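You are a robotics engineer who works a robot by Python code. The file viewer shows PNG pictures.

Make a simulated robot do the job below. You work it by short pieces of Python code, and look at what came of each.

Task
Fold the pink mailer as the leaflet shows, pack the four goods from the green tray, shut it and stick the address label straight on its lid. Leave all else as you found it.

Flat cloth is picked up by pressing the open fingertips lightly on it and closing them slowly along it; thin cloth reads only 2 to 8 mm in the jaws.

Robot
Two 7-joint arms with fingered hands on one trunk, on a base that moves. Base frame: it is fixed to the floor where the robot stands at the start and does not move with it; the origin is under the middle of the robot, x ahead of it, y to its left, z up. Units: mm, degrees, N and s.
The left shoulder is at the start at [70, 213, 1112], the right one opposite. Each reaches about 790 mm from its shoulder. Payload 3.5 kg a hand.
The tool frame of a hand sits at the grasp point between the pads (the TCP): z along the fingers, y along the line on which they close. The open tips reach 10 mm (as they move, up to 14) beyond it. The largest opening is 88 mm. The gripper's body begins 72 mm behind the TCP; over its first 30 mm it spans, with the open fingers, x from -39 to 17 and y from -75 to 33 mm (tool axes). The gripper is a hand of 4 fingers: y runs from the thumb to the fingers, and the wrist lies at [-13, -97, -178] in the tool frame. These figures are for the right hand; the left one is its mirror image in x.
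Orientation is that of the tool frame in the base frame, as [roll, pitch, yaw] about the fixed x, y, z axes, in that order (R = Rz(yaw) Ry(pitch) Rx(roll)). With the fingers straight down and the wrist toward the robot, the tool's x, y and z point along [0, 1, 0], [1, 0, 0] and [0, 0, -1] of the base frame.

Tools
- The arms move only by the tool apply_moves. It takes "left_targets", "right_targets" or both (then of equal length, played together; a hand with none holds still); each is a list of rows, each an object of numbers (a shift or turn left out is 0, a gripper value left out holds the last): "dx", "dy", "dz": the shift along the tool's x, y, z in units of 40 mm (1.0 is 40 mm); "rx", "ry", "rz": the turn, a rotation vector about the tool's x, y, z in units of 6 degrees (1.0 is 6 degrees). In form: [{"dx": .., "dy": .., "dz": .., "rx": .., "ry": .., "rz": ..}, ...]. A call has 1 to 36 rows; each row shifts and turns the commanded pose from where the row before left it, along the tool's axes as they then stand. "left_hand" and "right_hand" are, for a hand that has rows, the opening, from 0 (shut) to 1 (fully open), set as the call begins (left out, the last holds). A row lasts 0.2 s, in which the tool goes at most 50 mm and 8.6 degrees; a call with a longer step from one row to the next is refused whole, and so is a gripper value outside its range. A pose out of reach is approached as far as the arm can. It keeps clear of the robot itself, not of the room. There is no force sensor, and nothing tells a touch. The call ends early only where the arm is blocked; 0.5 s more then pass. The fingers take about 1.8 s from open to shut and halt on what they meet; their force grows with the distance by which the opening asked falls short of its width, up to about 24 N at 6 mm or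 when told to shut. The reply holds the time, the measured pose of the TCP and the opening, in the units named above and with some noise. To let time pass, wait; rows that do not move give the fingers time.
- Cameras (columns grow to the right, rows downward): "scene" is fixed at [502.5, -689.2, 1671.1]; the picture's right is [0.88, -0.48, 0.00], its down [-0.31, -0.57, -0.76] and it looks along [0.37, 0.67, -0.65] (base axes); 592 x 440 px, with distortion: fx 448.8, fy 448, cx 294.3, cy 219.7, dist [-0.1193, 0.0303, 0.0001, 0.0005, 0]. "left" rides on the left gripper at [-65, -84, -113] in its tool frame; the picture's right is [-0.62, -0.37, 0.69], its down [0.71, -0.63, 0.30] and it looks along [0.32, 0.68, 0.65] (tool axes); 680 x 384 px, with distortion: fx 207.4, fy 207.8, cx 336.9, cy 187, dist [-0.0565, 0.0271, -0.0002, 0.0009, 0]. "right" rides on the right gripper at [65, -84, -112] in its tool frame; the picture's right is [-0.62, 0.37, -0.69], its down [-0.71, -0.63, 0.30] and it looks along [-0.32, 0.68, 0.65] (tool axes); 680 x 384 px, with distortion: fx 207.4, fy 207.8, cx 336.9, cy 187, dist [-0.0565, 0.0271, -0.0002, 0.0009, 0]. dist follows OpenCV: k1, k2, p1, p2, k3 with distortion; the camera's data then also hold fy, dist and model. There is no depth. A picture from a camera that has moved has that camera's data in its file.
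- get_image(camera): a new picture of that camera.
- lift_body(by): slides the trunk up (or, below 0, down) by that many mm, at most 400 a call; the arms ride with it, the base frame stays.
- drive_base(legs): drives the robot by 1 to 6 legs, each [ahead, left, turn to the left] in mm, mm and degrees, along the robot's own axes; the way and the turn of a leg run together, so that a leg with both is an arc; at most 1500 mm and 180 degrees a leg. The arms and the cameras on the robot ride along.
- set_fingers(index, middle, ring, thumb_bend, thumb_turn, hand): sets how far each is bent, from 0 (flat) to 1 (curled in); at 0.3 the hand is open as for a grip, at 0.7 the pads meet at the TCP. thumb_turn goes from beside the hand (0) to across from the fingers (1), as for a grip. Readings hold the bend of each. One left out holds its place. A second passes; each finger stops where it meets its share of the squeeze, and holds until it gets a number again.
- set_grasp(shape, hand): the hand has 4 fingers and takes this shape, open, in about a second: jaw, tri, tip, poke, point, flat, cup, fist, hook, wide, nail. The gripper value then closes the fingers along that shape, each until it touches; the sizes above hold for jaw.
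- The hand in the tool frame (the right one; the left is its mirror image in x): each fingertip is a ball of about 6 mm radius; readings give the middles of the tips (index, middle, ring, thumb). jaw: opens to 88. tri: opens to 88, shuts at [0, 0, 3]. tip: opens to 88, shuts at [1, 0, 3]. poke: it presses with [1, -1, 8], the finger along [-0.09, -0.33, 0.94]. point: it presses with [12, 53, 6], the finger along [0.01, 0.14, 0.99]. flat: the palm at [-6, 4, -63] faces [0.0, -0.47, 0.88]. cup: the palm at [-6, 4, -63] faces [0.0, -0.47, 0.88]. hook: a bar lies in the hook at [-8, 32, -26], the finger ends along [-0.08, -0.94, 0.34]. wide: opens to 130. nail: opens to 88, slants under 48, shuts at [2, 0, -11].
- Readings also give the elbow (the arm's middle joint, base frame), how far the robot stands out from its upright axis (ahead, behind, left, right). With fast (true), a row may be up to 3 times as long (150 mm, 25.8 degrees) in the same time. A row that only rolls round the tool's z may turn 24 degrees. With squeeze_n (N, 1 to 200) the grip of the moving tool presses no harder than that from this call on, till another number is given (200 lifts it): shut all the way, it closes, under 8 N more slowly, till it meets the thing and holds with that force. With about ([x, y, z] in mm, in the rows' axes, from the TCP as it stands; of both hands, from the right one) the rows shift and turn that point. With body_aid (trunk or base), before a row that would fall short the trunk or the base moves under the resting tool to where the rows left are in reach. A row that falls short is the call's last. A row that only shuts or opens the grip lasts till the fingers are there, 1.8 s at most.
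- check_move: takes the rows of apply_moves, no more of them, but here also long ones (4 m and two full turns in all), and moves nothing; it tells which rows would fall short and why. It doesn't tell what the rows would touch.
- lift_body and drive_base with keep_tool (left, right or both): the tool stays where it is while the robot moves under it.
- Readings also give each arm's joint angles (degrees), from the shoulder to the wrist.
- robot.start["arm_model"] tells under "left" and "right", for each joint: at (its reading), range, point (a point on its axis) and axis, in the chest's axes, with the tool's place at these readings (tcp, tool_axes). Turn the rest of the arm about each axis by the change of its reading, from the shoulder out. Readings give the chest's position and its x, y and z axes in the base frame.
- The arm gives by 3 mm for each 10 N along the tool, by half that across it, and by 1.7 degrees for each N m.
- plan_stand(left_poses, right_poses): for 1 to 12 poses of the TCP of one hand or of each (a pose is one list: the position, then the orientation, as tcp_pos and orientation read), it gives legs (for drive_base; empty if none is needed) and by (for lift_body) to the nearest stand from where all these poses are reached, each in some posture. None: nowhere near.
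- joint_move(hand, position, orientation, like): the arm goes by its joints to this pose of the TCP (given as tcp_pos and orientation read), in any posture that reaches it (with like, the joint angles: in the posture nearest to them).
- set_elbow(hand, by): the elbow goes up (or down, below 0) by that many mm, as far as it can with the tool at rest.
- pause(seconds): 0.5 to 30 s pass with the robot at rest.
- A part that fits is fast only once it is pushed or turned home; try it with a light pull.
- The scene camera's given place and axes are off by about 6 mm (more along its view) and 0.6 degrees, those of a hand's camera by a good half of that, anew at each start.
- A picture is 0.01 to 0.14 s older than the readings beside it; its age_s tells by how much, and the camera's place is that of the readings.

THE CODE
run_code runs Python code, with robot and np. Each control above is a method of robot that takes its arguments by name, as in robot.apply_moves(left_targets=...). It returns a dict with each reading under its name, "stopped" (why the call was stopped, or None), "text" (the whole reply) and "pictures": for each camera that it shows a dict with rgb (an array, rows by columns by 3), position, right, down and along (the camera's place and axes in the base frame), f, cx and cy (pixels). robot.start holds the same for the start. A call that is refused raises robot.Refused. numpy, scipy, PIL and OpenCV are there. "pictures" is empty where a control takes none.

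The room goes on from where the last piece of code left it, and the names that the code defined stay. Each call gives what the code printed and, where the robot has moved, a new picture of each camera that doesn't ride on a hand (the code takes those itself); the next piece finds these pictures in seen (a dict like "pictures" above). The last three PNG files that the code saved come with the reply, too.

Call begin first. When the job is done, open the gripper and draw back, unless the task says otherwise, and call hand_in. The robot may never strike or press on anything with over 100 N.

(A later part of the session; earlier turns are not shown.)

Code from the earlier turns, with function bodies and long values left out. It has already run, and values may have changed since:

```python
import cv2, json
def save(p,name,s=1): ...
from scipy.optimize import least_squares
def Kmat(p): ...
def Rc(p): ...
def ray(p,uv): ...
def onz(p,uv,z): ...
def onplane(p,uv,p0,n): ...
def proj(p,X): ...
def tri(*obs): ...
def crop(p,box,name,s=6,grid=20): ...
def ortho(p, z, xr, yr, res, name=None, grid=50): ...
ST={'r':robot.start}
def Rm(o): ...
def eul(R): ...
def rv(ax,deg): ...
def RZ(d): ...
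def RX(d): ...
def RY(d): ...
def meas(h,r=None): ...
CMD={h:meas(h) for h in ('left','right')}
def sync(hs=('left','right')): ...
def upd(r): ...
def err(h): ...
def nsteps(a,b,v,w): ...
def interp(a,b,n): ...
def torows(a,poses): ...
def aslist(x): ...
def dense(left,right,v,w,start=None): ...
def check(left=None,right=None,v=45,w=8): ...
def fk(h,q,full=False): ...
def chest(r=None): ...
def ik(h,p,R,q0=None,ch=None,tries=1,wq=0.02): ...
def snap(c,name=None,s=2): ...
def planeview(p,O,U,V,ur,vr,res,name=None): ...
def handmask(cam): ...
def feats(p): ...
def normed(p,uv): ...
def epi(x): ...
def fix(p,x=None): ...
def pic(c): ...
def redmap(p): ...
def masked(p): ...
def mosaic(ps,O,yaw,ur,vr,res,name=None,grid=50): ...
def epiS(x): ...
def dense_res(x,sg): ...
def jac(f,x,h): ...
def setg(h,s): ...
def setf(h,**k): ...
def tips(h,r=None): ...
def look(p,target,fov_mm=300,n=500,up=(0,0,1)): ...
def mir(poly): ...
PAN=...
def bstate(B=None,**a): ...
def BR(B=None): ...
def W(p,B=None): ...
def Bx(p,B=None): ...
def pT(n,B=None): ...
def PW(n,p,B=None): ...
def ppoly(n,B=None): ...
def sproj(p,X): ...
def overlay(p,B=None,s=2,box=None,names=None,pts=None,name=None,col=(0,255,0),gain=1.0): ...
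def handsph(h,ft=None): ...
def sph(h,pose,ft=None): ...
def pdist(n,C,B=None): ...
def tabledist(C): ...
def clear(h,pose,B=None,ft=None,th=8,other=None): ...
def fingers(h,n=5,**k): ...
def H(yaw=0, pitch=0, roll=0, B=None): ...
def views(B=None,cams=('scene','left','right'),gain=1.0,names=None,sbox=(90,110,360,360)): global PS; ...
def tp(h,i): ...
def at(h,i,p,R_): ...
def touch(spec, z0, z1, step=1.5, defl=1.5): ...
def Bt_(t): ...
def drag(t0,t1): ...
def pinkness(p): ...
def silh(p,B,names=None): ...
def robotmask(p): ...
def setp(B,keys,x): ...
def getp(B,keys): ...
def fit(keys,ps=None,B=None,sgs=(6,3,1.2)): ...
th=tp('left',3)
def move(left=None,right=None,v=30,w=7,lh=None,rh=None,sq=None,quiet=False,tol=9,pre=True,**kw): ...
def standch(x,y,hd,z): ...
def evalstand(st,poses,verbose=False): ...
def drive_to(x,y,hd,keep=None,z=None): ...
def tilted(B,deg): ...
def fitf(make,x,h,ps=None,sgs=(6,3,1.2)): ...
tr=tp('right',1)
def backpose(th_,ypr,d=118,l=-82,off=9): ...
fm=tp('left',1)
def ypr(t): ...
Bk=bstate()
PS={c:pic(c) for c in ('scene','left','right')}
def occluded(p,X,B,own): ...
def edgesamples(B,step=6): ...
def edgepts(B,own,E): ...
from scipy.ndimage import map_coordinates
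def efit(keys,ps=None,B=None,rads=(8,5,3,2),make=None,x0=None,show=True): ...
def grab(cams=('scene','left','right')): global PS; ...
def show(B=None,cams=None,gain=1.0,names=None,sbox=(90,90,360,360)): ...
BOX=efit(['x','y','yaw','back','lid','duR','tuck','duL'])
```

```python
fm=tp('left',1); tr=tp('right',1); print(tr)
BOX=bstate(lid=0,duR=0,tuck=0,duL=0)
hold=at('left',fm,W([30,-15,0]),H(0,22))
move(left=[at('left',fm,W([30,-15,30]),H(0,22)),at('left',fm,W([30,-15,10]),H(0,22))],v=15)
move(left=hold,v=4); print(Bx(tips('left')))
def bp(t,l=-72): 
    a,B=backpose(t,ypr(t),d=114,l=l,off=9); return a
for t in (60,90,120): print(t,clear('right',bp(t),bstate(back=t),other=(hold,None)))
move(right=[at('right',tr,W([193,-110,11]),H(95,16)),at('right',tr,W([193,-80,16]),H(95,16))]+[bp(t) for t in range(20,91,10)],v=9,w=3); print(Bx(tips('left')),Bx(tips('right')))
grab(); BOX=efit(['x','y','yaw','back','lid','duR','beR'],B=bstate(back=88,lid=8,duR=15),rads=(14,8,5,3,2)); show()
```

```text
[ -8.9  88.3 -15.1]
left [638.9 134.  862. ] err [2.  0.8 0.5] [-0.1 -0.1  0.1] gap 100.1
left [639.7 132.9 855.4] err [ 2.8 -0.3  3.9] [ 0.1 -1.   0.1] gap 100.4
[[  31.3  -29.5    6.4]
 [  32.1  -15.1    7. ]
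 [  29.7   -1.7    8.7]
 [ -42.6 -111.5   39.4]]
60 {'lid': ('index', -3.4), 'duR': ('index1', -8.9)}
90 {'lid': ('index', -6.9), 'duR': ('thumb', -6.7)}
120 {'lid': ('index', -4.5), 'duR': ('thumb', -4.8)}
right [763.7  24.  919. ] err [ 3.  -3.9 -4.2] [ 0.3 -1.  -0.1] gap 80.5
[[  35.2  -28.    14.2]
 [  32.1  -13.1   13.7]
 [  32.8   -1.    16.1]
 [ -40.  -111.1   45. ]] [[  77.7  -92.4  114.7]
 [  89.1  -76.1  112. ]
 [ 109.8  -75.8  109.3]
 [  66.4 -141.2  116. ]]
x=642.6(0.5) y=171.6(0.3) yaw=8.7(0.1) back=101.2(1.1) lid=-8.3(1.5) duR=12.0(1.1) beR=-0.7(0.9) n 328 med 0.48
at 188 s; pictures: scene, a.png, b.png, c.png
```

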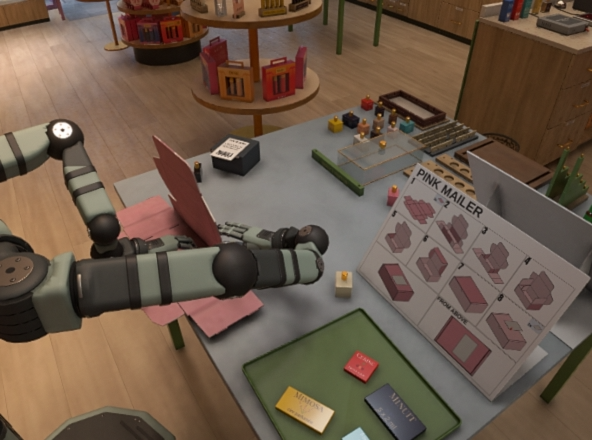

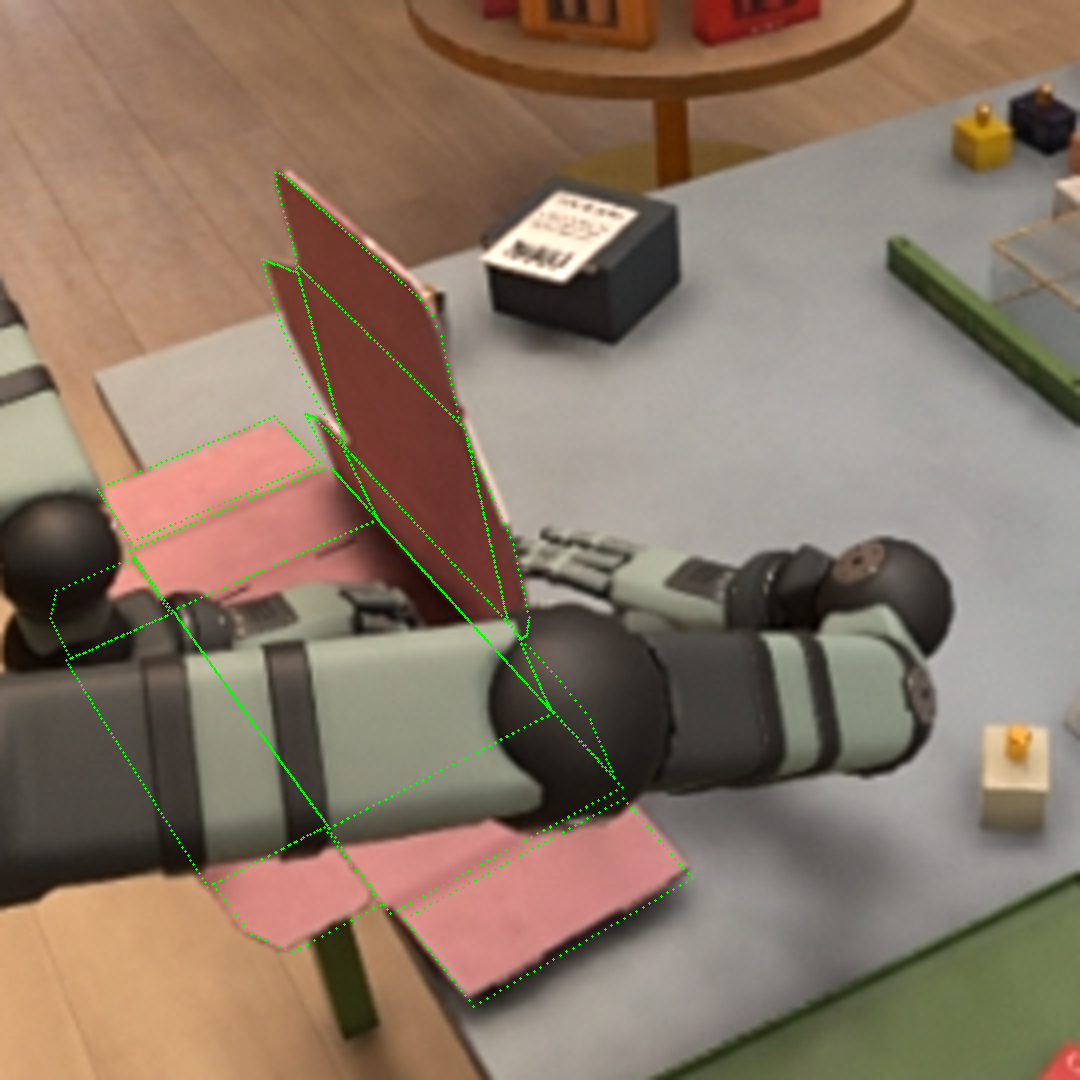

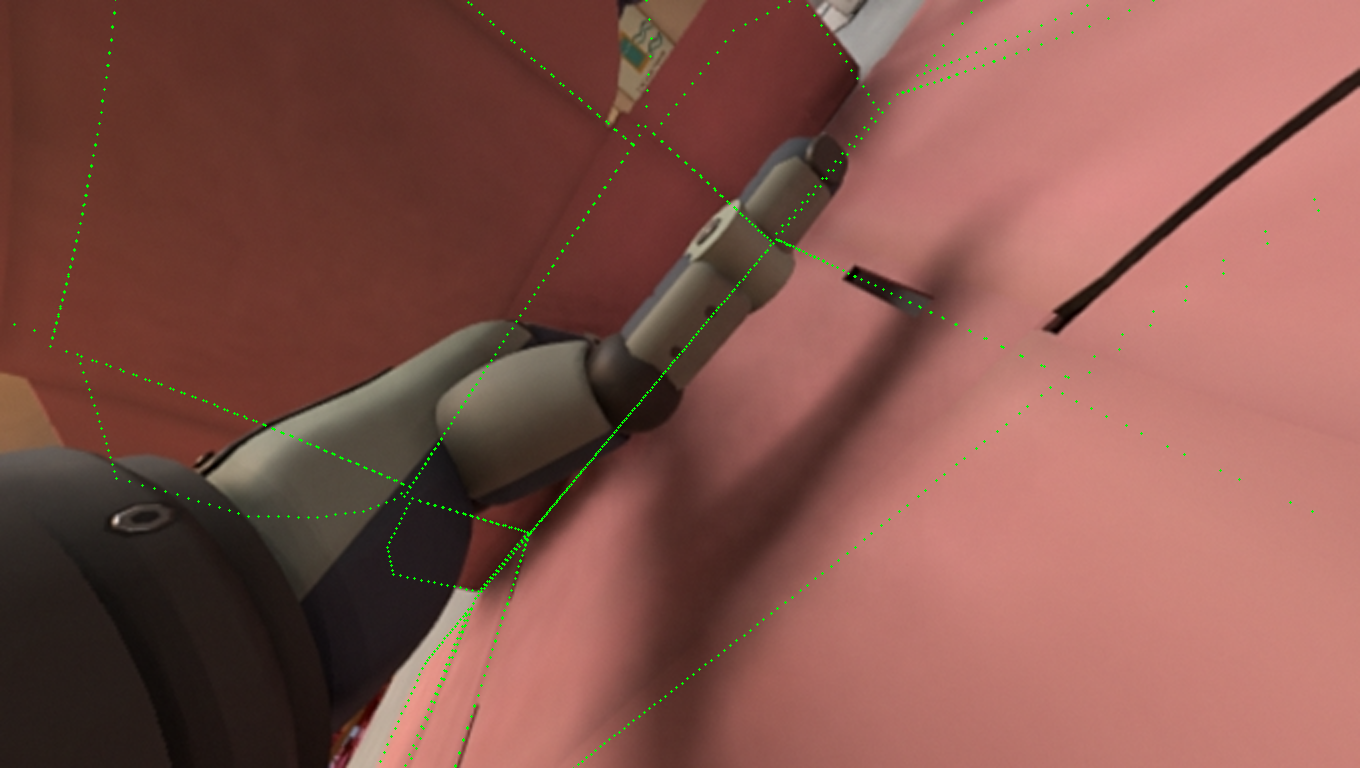

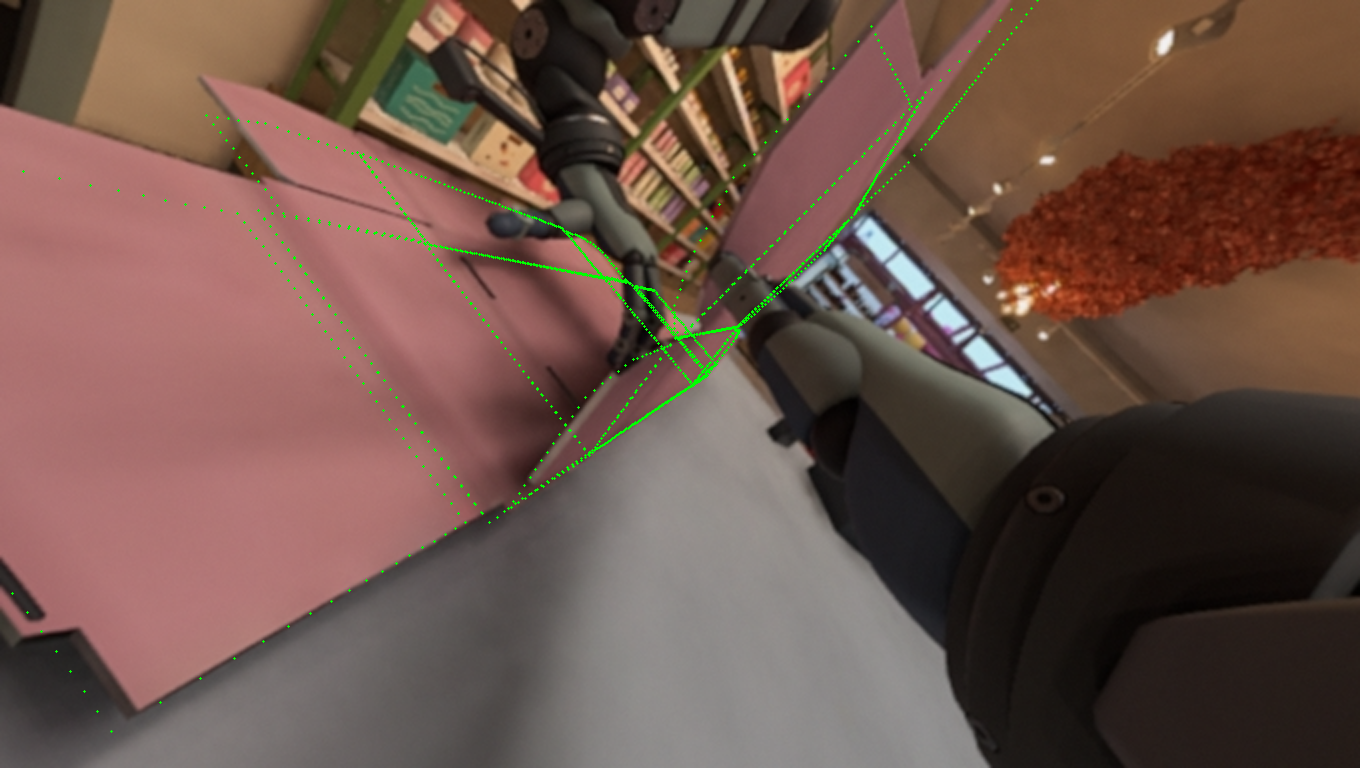

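```python
Bfit=bstate(); BOX=bstate(Bk,back=0,lid=0,duR=0); BOX['O']=np.array([640.4,157.7,861.5]);BOX['yaw']=7.0
print(err('left'),err('right'))
def bp(t,d,l=-72): return backpose(t,ypr(t),d=d,l=l,off=9)[0]
for d in (108,103,99):
    move(right=bp(90,d,-76),v=5); print(err('left'),Bx(tips('left'))[1])
grab(); Bfit=efit(['x','y','yaw','back','lid','duR','beR'],B=bstate(back=88,lid=8,duR=15),rads=(14,8,5,3,2)); show(Bfit)
```

```text
(array([ 6.2,  0.7, 10.5]), array([ 0.3, -2.5,  0.3])) (array([ 3. , -3.9, -4.2]), array([ 0.3, -1. , -0.1]))
right [761.6  19.5 915.7] err [ 0.5 -4.3 -1.5] [ 1.2 -0.6  0.5] gap 0.0
(array([6.6, 3.9, 9.5]), array([ 0.2, -2.3,  0.8])) [ 35.8 -14.9  11.9]
right [762.5  18.5 913.3] err [ 1.4 -5.3  1.1] [ 1.3 -0.5  0.6] gap 0.0
(array([4.9, 5. , 7.1]), array([ 0.3, -1.9,  0.6])) [ 32.4 -13.9   9.2]
right [761.6  19.9 907.9] err [ 0.5 -3.9 -0.3] [ 0.9 -0.1  0.5] gap 80.8
(array([5.8, 3.5, 6.7]), array([ 0.4, -1.5,  0.7])) [ 31.7 -15.8   8.1]
x=633.6(0.4) y=172.8(0.3) yaw=6.9(0.1) back=92.4(1.1) lid=-2.0(1.6) duR=9.4(1.0) beR=-0.6(0.7) n 450 med 0.5
at 190 s; pictures: scene, a.png, b.png, c.png
```

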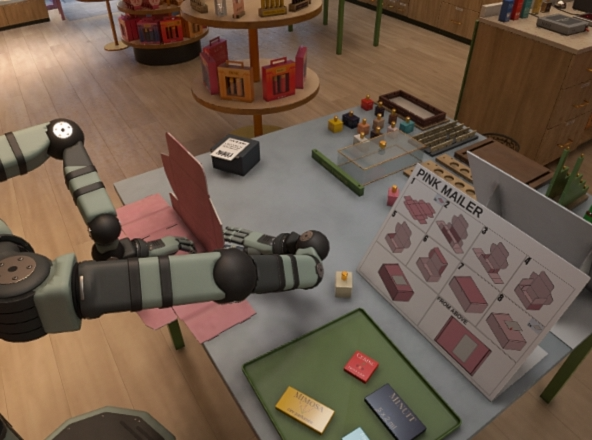

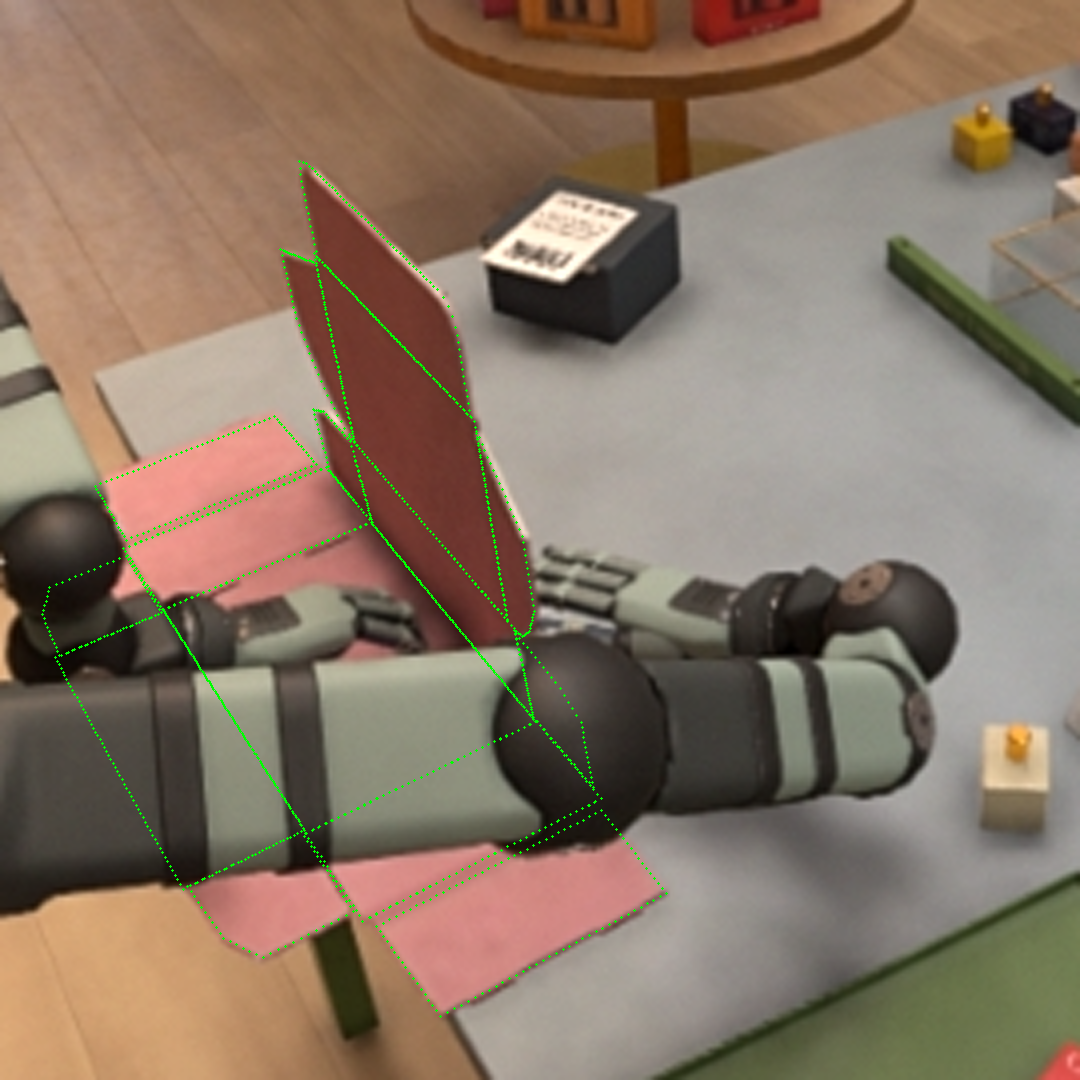

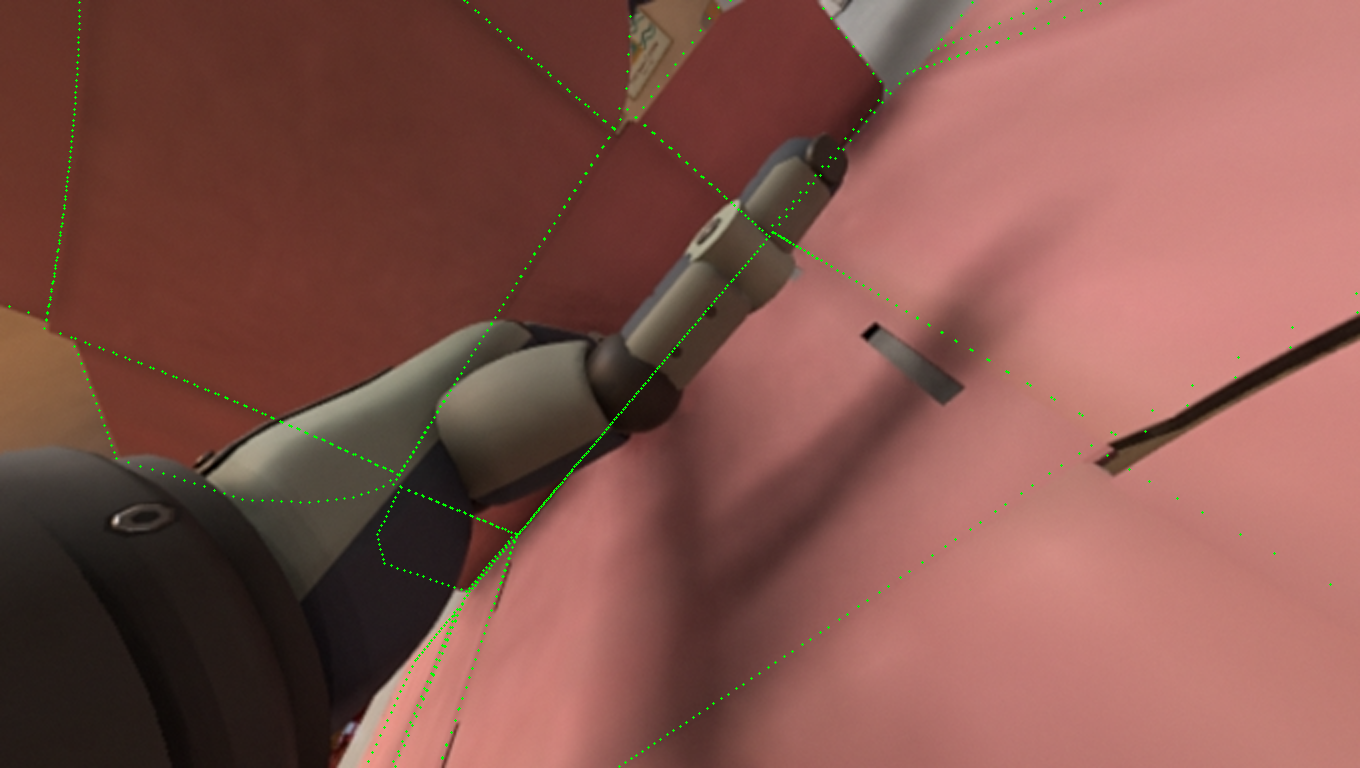

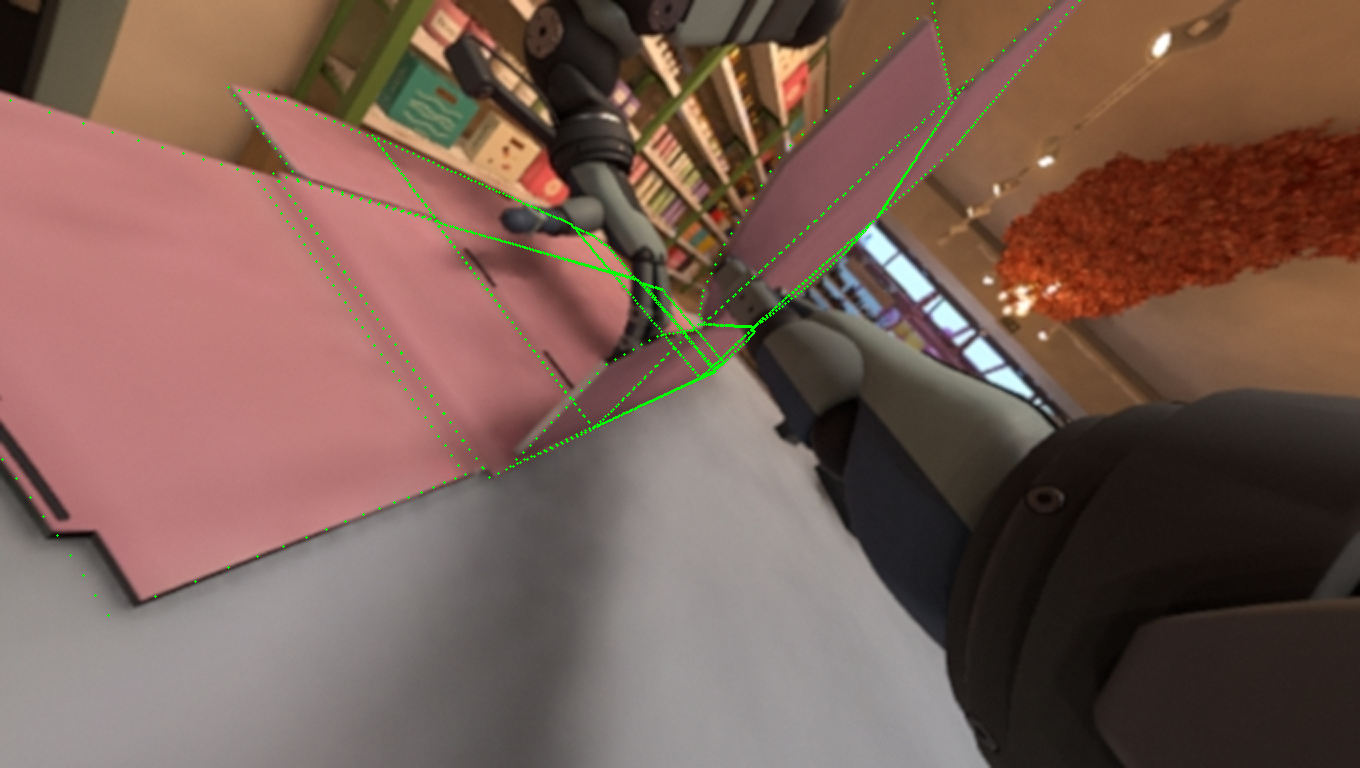

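```python
BOX=bstate(Bfit,back=90,lid=0,duR=0,beR=0)
cur=CMD['right']; pc=Bx(cur[0]+cur[1]@tr); print(pc, clear('left',meas('left'),bstate(back=122,lid=3),th=20))
def arcpt(p0,deg,shrink):
    v=p0-[77,0,0]; r0=np.hypot(v[0],v[2]); a=np.arctan2(v[2],v[0])+np.radians(deg); r_=r0-shrink
    return np.array([77+r_*np.cos(a),p0[1],r_*np.sin(a)])
way=[at('right',tr,W(arcpt(pc,k,k*.25)),H(*ypr(90+k))) for k in (5,10,15,20,25,29)]
move(right=way[:3],v=6,w=2); print(err('left'),Bx(tips('left'))[1])
move(right=way[3:],v=6,w=2); print(err('left'),Bx(tips('left'))[1])
grab(); Bfit=efit(['x','y','yaw','back','lid','duR','beR'],B=bstate(back=118,lid=0,duR=10),rads=(14,8,5,3,2)); show(Bfit)
```

```text
[ 93.  -91.7  99. ] {'base': ('index', 1.4), 'back': ('ring1', 3.8), 'lid': ('ring1', 8.9), 'table': ('index', 3.2)}
right [738.5  16.1 905.9] err [ 1.6 -4.6 -0. ] [ 0.6 -0.2  0.1] gap 0.1
(array([4.3, 3.3, 6.5]), array([ 0.4, -1.4,  0.5])) [ 31.9 -31.7   6.6]
right [715.4  13.8 898.9] err [ 0.2 -3.7  0.8] [ 0.9 -0.2  0.3] gap 80.5
(array([4.3, 3.3, 6.6]), array([ 0.4, -1.4,  0.5])) [ 31.9 -31.7   6.7]
x=629.9(0.4) y=175.0(0.3) yaw=5.4(0.1) back=112.3(0.8) lid=1.1(1.0) duR=10.0(2.7) beR=3.8(0.7) n 471 med 0.49
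at 194 s; pictures: scene, a.png, b.png, c.png
```

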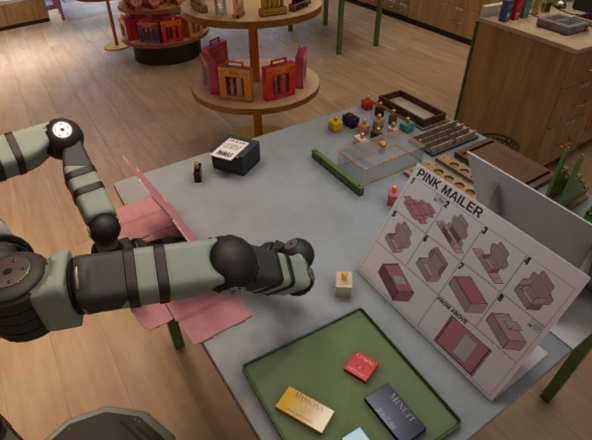

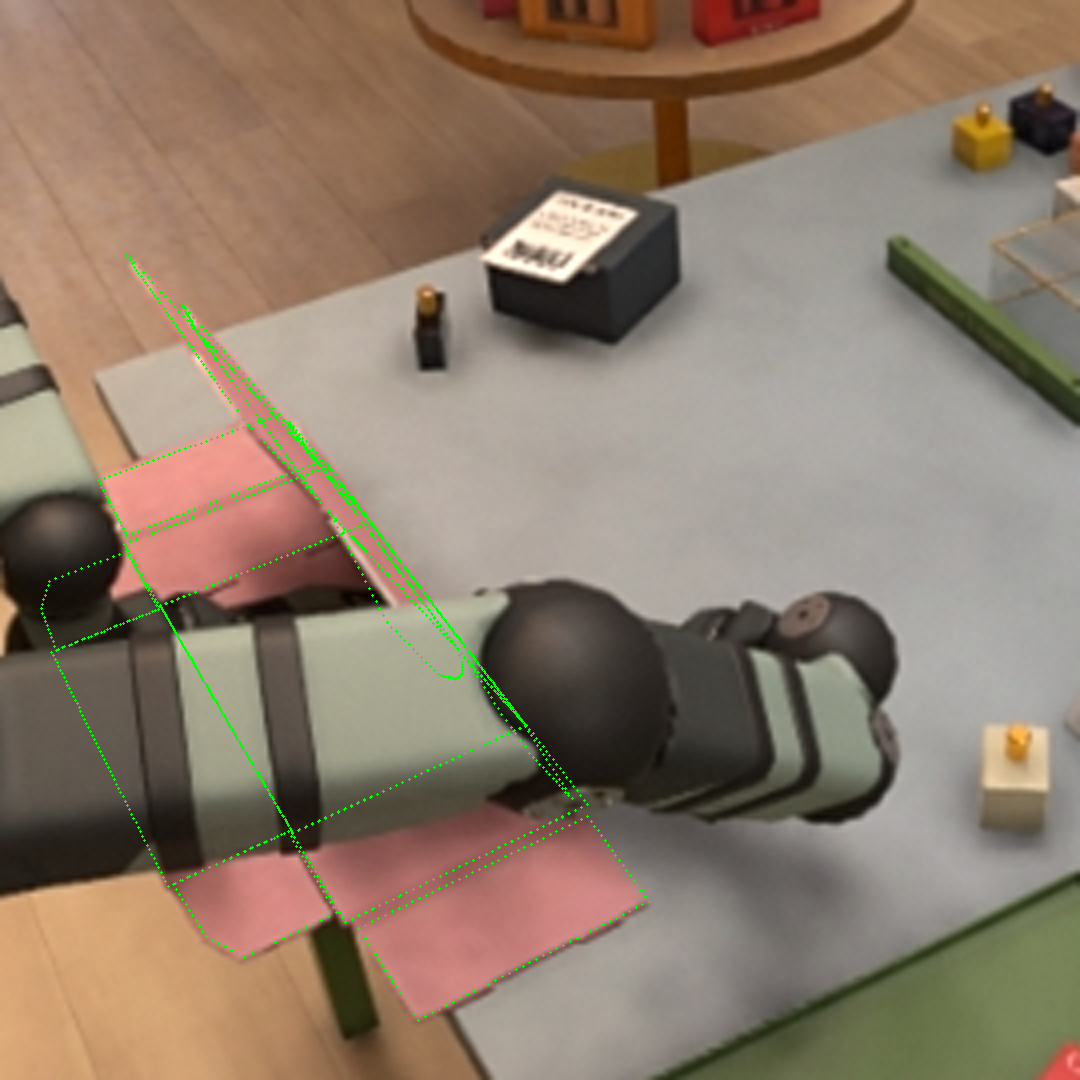

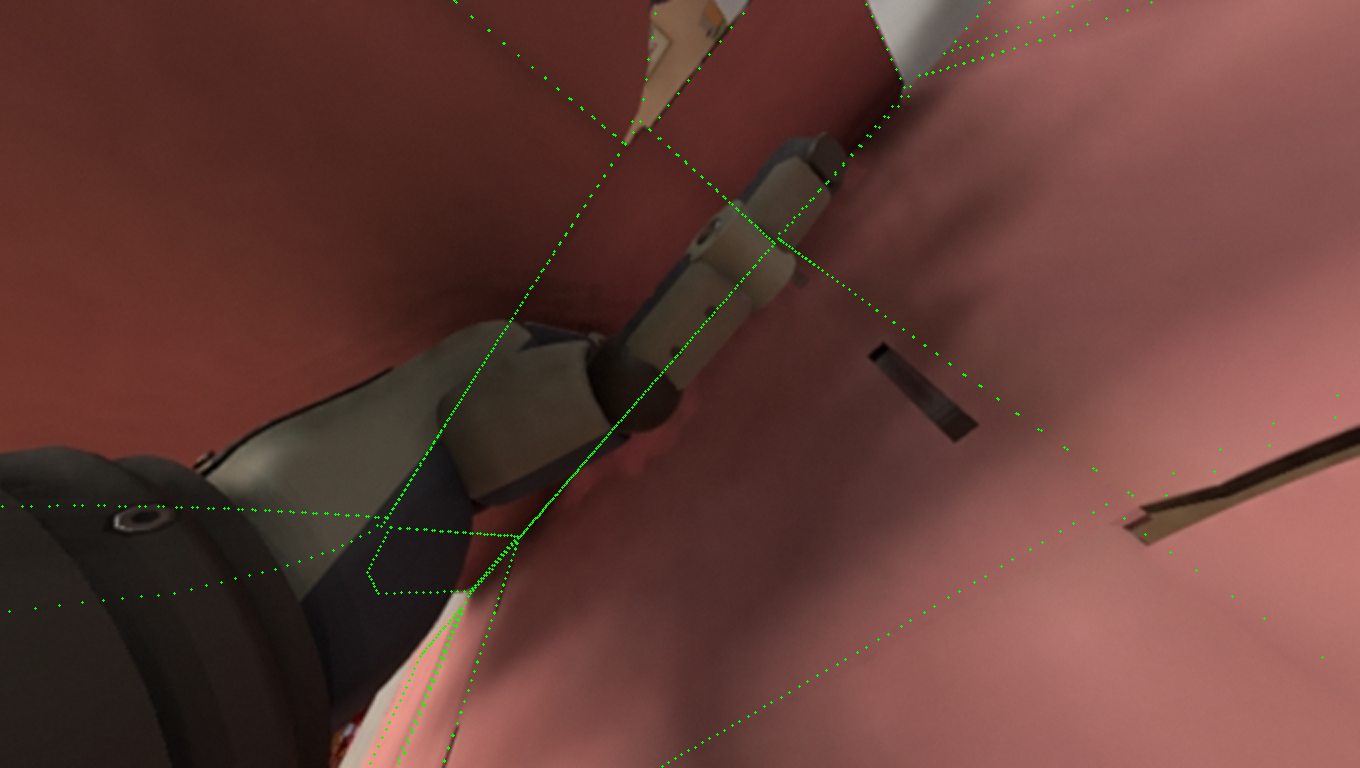

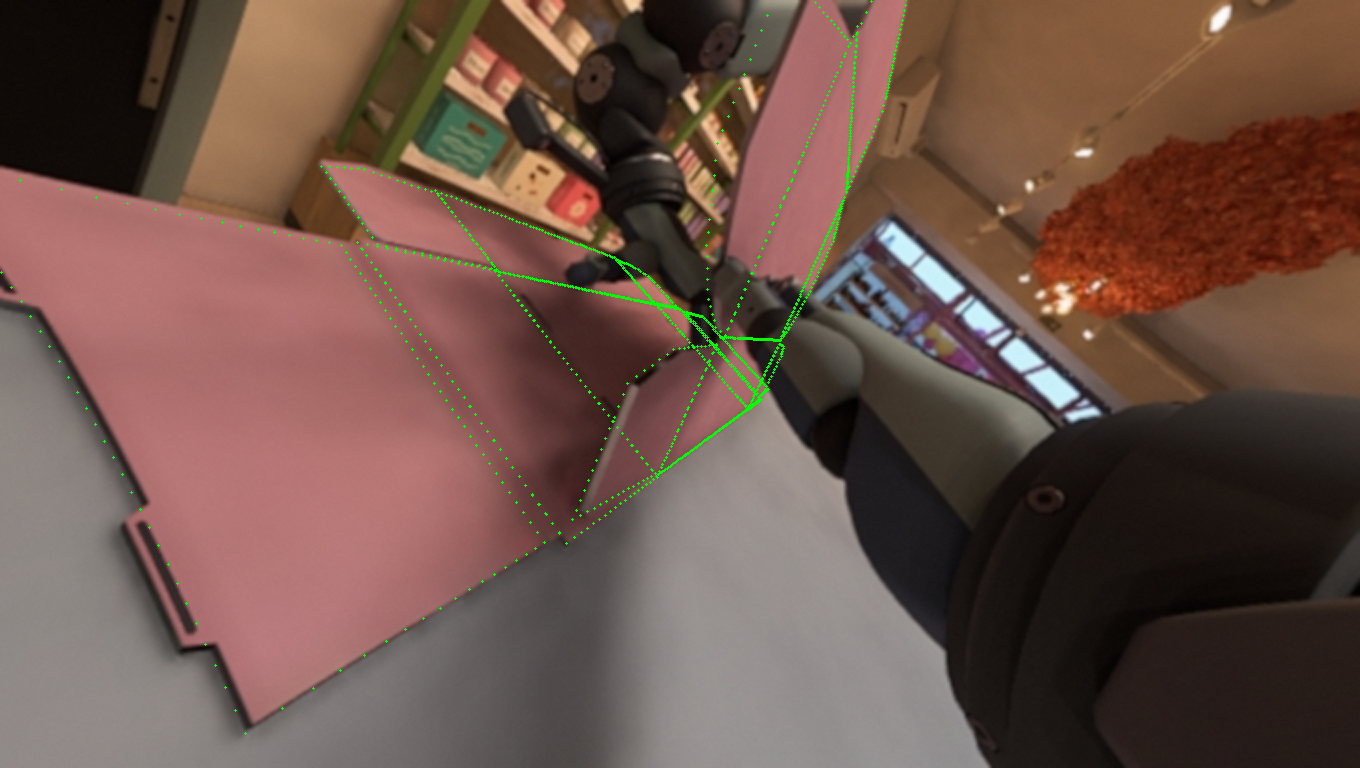

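```python
move(right=way[::-1][1:]+[at('right',tr,W(arcpt(pc,k,0)),H(*ypr(90+k))) for k in (-5,-12,-20)],v=9,w=3); print(err('left'),Bx(tips('left'))[1])
grab(); BOX=efit(['x','y','yaw','back','lid','duR','beR'],B=bstate(Bfit,back=85,lid=0,duR=2,beR=0),rads=(14,8,5,3,2)); show()
```

```text
right [791.4  27.2 894.7] err [ 0.7 -0.3 -1. ] [0.1 0.1 0. ] gap 0.1
(array([3.8, 3.3, 6.8]), array([ 0.3, -1.4,  0.5])) [ 29.5 -31.9   7.3]
x=628.7(0.4) y=174.1(0.7) yaw=4.5(0.1) back=76.0(0.7) lid=0.0(0.9) duR=8.4(1.0) beR=-0.7(0.6) n 490 med 0.32
at 197 s; pictures: scene, a.png, b.png, c.png
```

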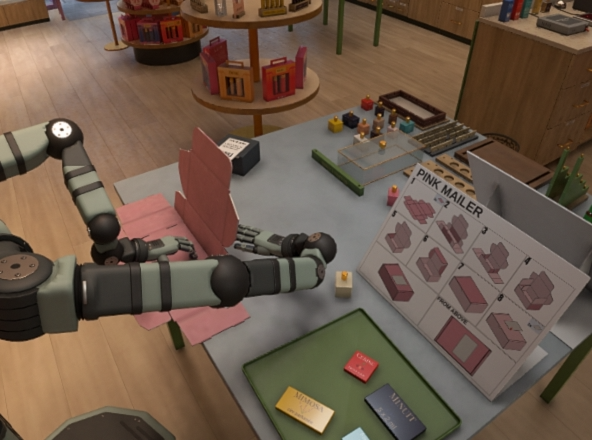

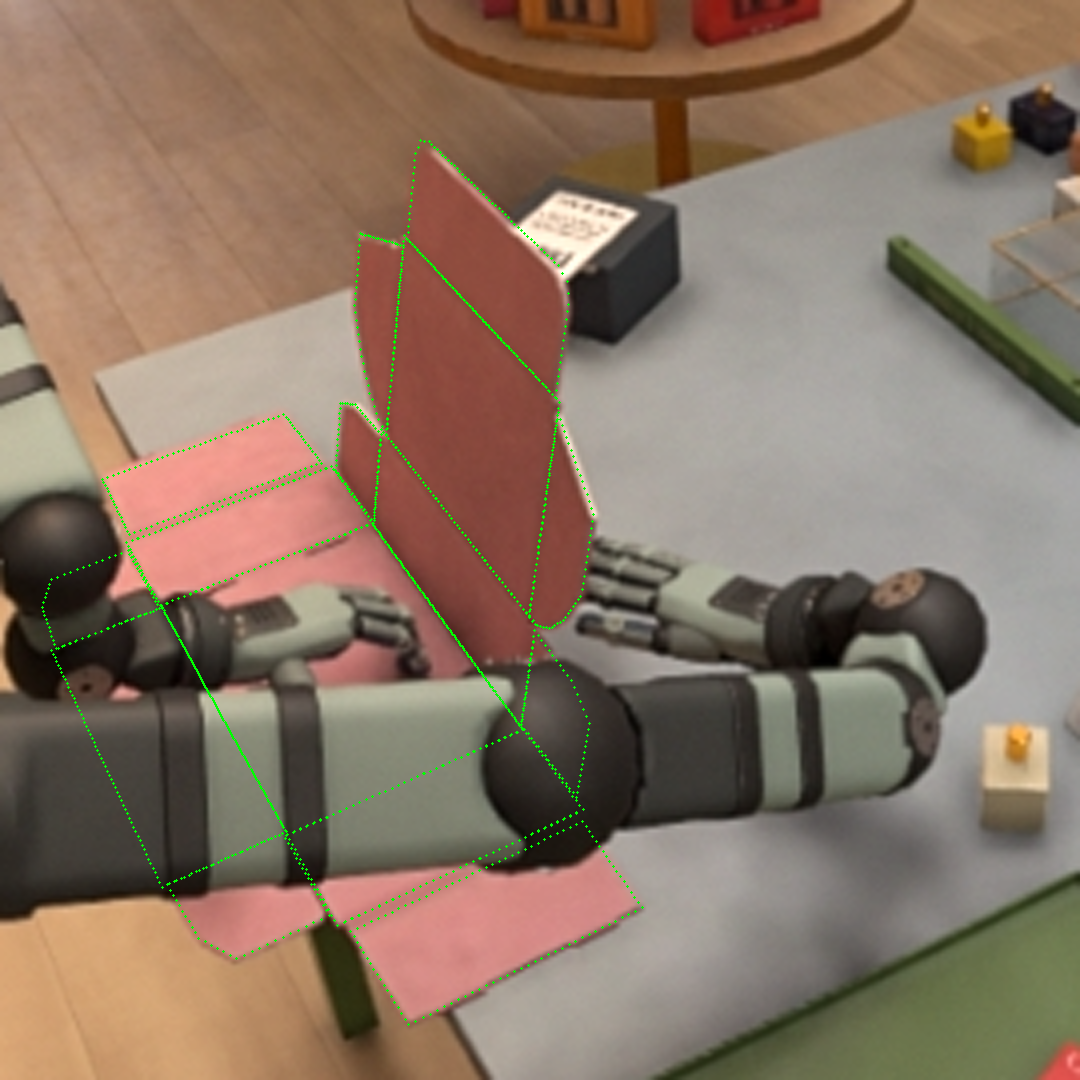

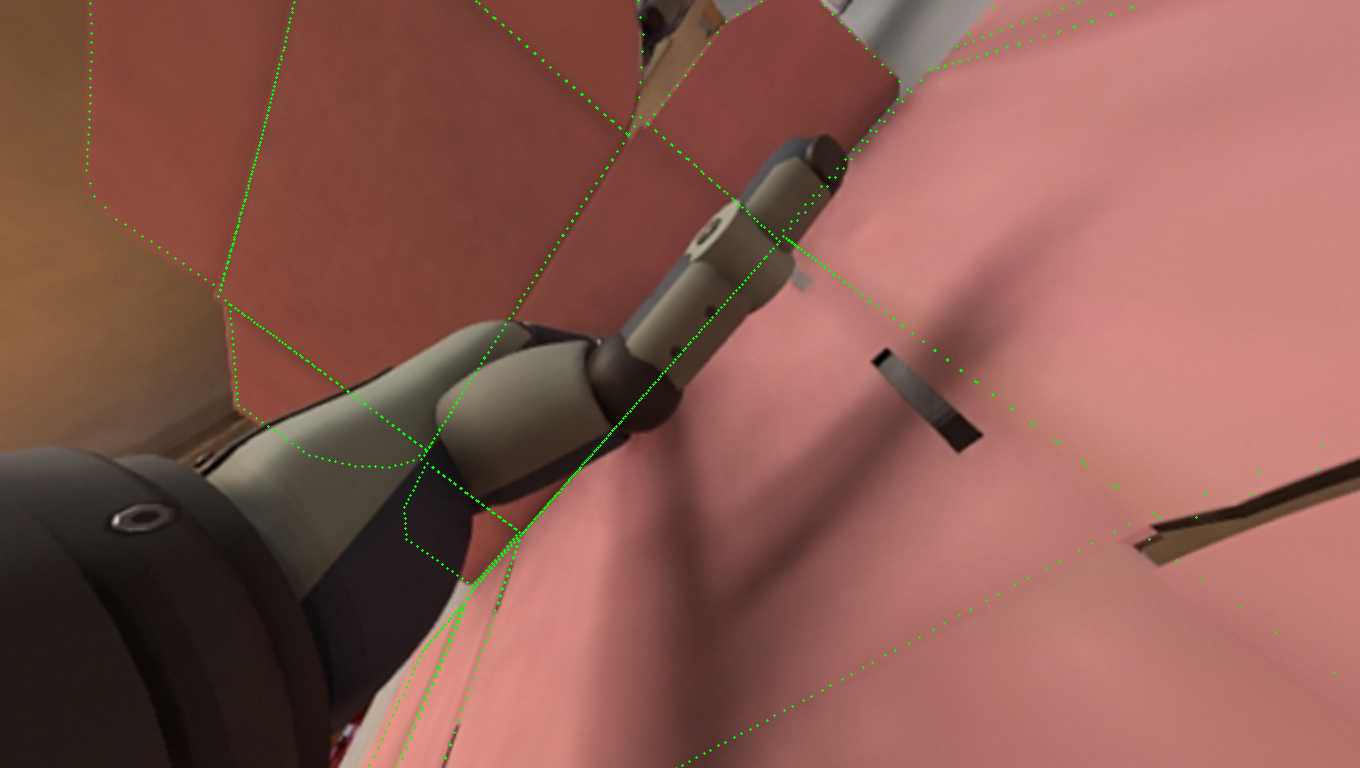

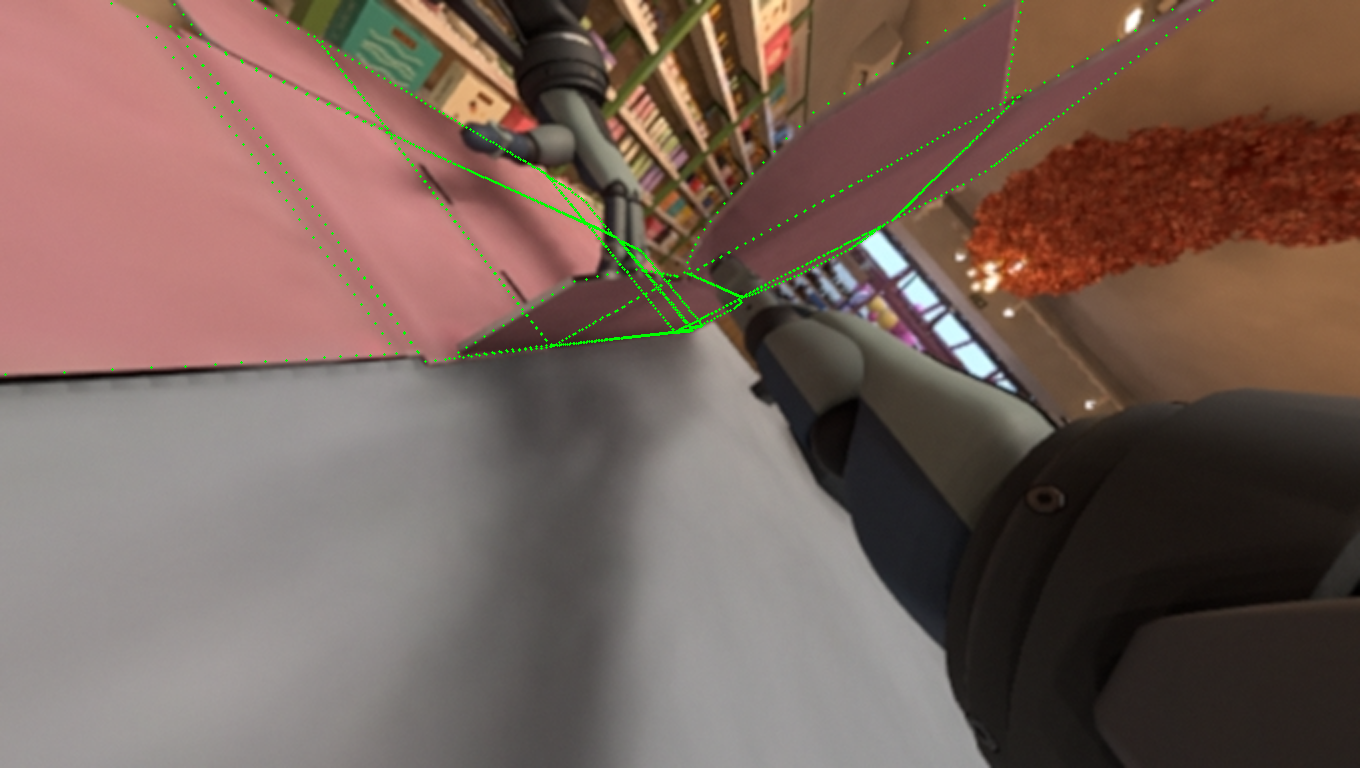

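```python
pl=Bx(CMD['left'][0]+CMD['left'][1]@fm)
hold=at('left',fm,W([22,-35,-1]),H(0,28)); print(clear('left',at('left',fm,W([25,-35,7]),H(0,28)),bstate(back=133,lid=3),th=20))
move(left=[at('left',fm,W(pl+[0,0,22]),CMD['left'][1]),at('left',fm,W([22,-35,22]),H(0,28))],v=10)
move(left=hold,v=5); print(Bx(tips('left')))
def rp(t,r_,l=-88):
    a=np.radians(t-9.5); return at('right',tr,W([77+r_*np.cos(a),l,r_*np.sin(a)]),H(*ypr(min(t,130))))
for t,r_ in ((110,97),(130,90)): print(clear('right',rp(t,r_),bstate(back=t),other=(hold,None)))
move(right=[rp(t,np.interp(t,[70,130],[108,91])) for t in range(70,121,10)],v=8,w=3); print(err('left'),Bx(tips('left'))[1])
grab(); Bfit=efit(['x','y','yaw','back','lid','duR','beR'],B=bstate(back=117,lid=0,duR=20),rads=(14,8,5,3,2)); show(Bfit,('scene','right'))
```

```text
{'base': ('middle', -0.2), 'back': ('ring1', 6.3), 'lid': ('ring1', 7.0), 'table': ('middle', 1.6)}
left [620.8 130.6 869.2] err [ 1.9  1.3 -0.5] [-0.2 -0.1 -0. ] gap 99.0
left [621.4 130.7 855.1] err [2.5 1.4 8.4] [ 0.1 -1.6 -0.2] gap 99.7
[[  23.   -47.7    9.3]
 [  13.7  -39.2    8.1]
 [  21.   -20.    12.1]
 [ -55.  -129.5   34.3]]
{'lid': ('index', -2.2), 'duR': ('index', -1.3)}
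{'lid': ('index', -0.1), 'duR': ('index', 0.5)}
right [703.1  18.  898.3] err [ 1.1 -1.  -0.3] [ 0.2 -0.1 -0.2] gap 80.4
(array([2.1, 0.6, 8.4]), array([ 0.2, -1.7, -0.1])) [ 13.2 -39.9   8.2]
x=628.8(0.4) y=173.7(0.2) yaw=4.4(0.2) back=117.4(1.0) lid=0.2(1.4) duR=14.3(2.2) beR=1.2(0.8) n 409 med 0.42
at 203 s; pictures: scene, a.png, b.png
```

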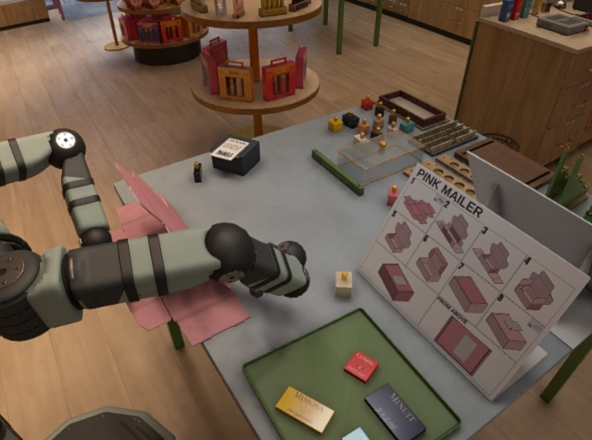

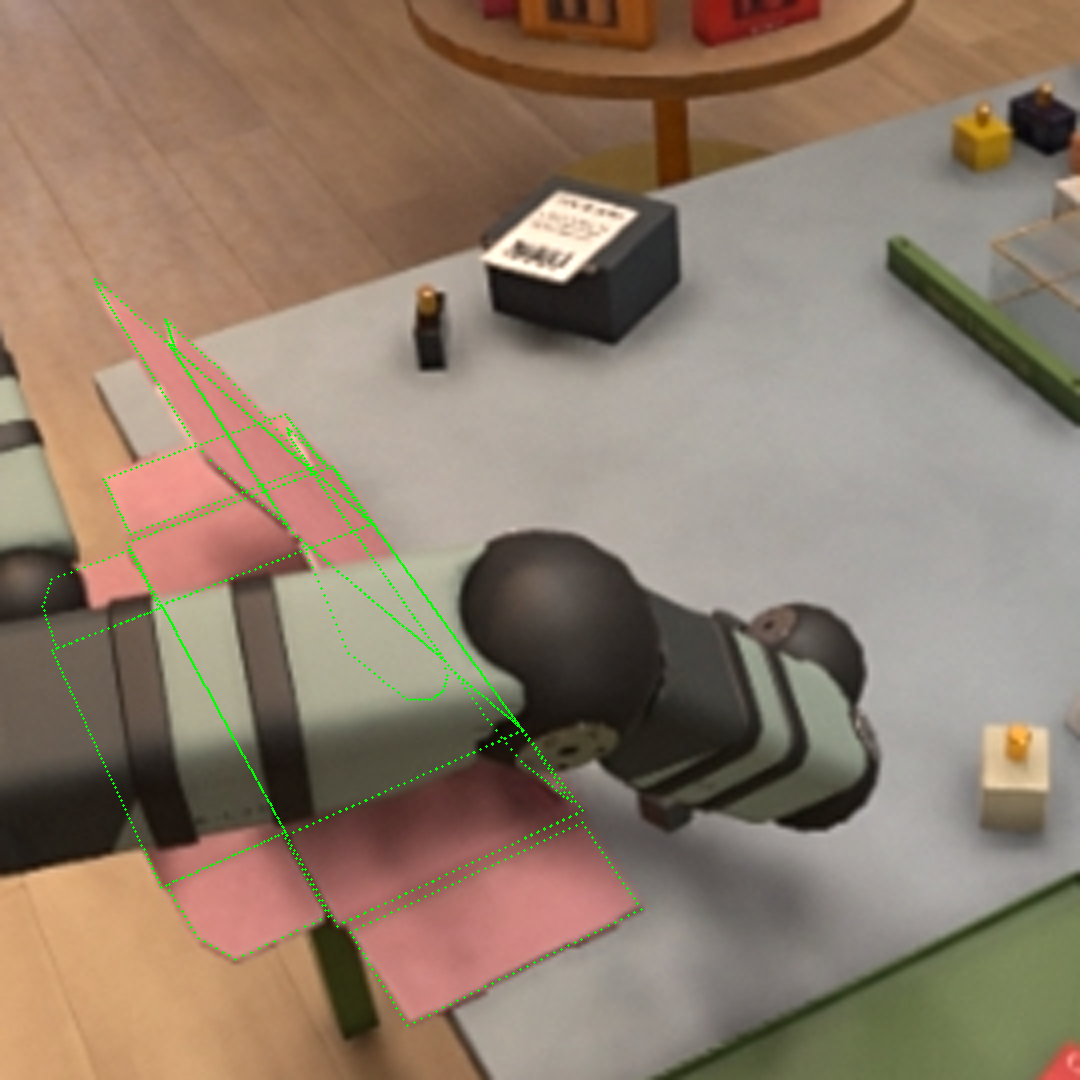

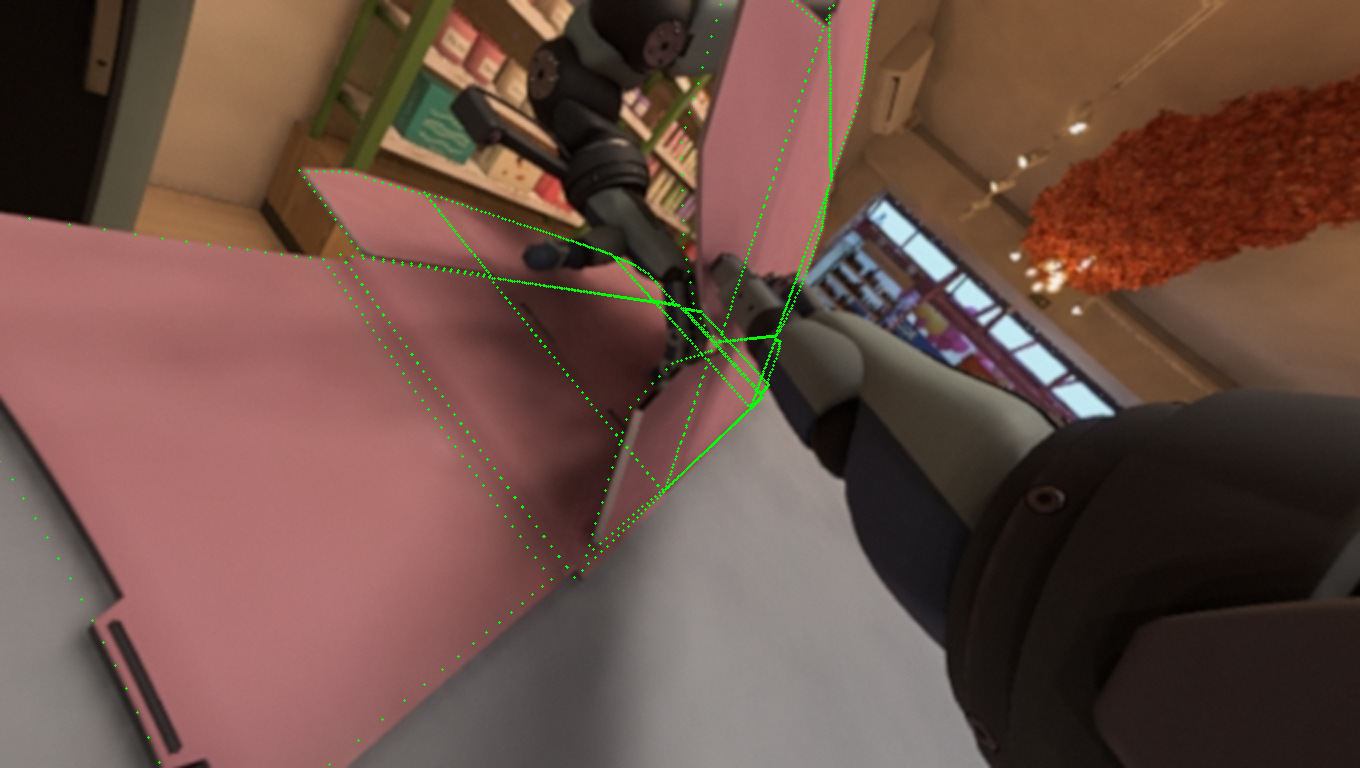

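```python
move(right=[rp(126,91.5),rp(133,89)],v=6,w=3); upd(robot.pause(seconds=1)); print(err('left'),Bx(tips('left'))[1])
grab(); Bfit=efit(['x','y','yaw','back','lid','duR','beR'],B=bstate(back=129,lid=0,duR=20),rads=(14,8,5,3,2))
move(right=[rp(t,np.interp(t,[70,130],[100,91])) for t in range(125,69,-10)],v=9,w=3); upd(robot.pause(seconds=1))
grab(); BOX=efit(['x','y','yaw','back','lid','duR','beR'],B=bstate(Bfit,back=90,lid=0,duR=8,beR=0),rads=(14,8,5,3,2)); show(None,('scene','right'))
```

```text
right [686.9  16.1 886.6] err [ 1.2 -1.2  1.2] [ 0.2 -0.1  0.1] gap 0.0
(array([2. , 0.6, 8.3]), array([ 0.2, -1.7, -0.1])) [ 13.1 -39.9   8.1]
x=628.0(0.5) y=174.4(0.3) yaw=4.1(0.2) back=130.2(0.8) lid=0.6(1.2) duR=17.6(6.6) beR=0.5(0.9) n 355 med 0.48
right [774.2  24.3 898.1] err [ 1.9 -1.1 -0.6] [ 0.  -0.1 -0.1] gap 80.5
x=628.7(0.4) y=173.6(0.6) yaw=4.5(0.1) back=95.8(1.0) lid=0.5(1.3) duR=730.5(1.7) beR=0.5(0.8) n 512 med 0.51
at 211 s; pictures: scene, a.png, b.png
```

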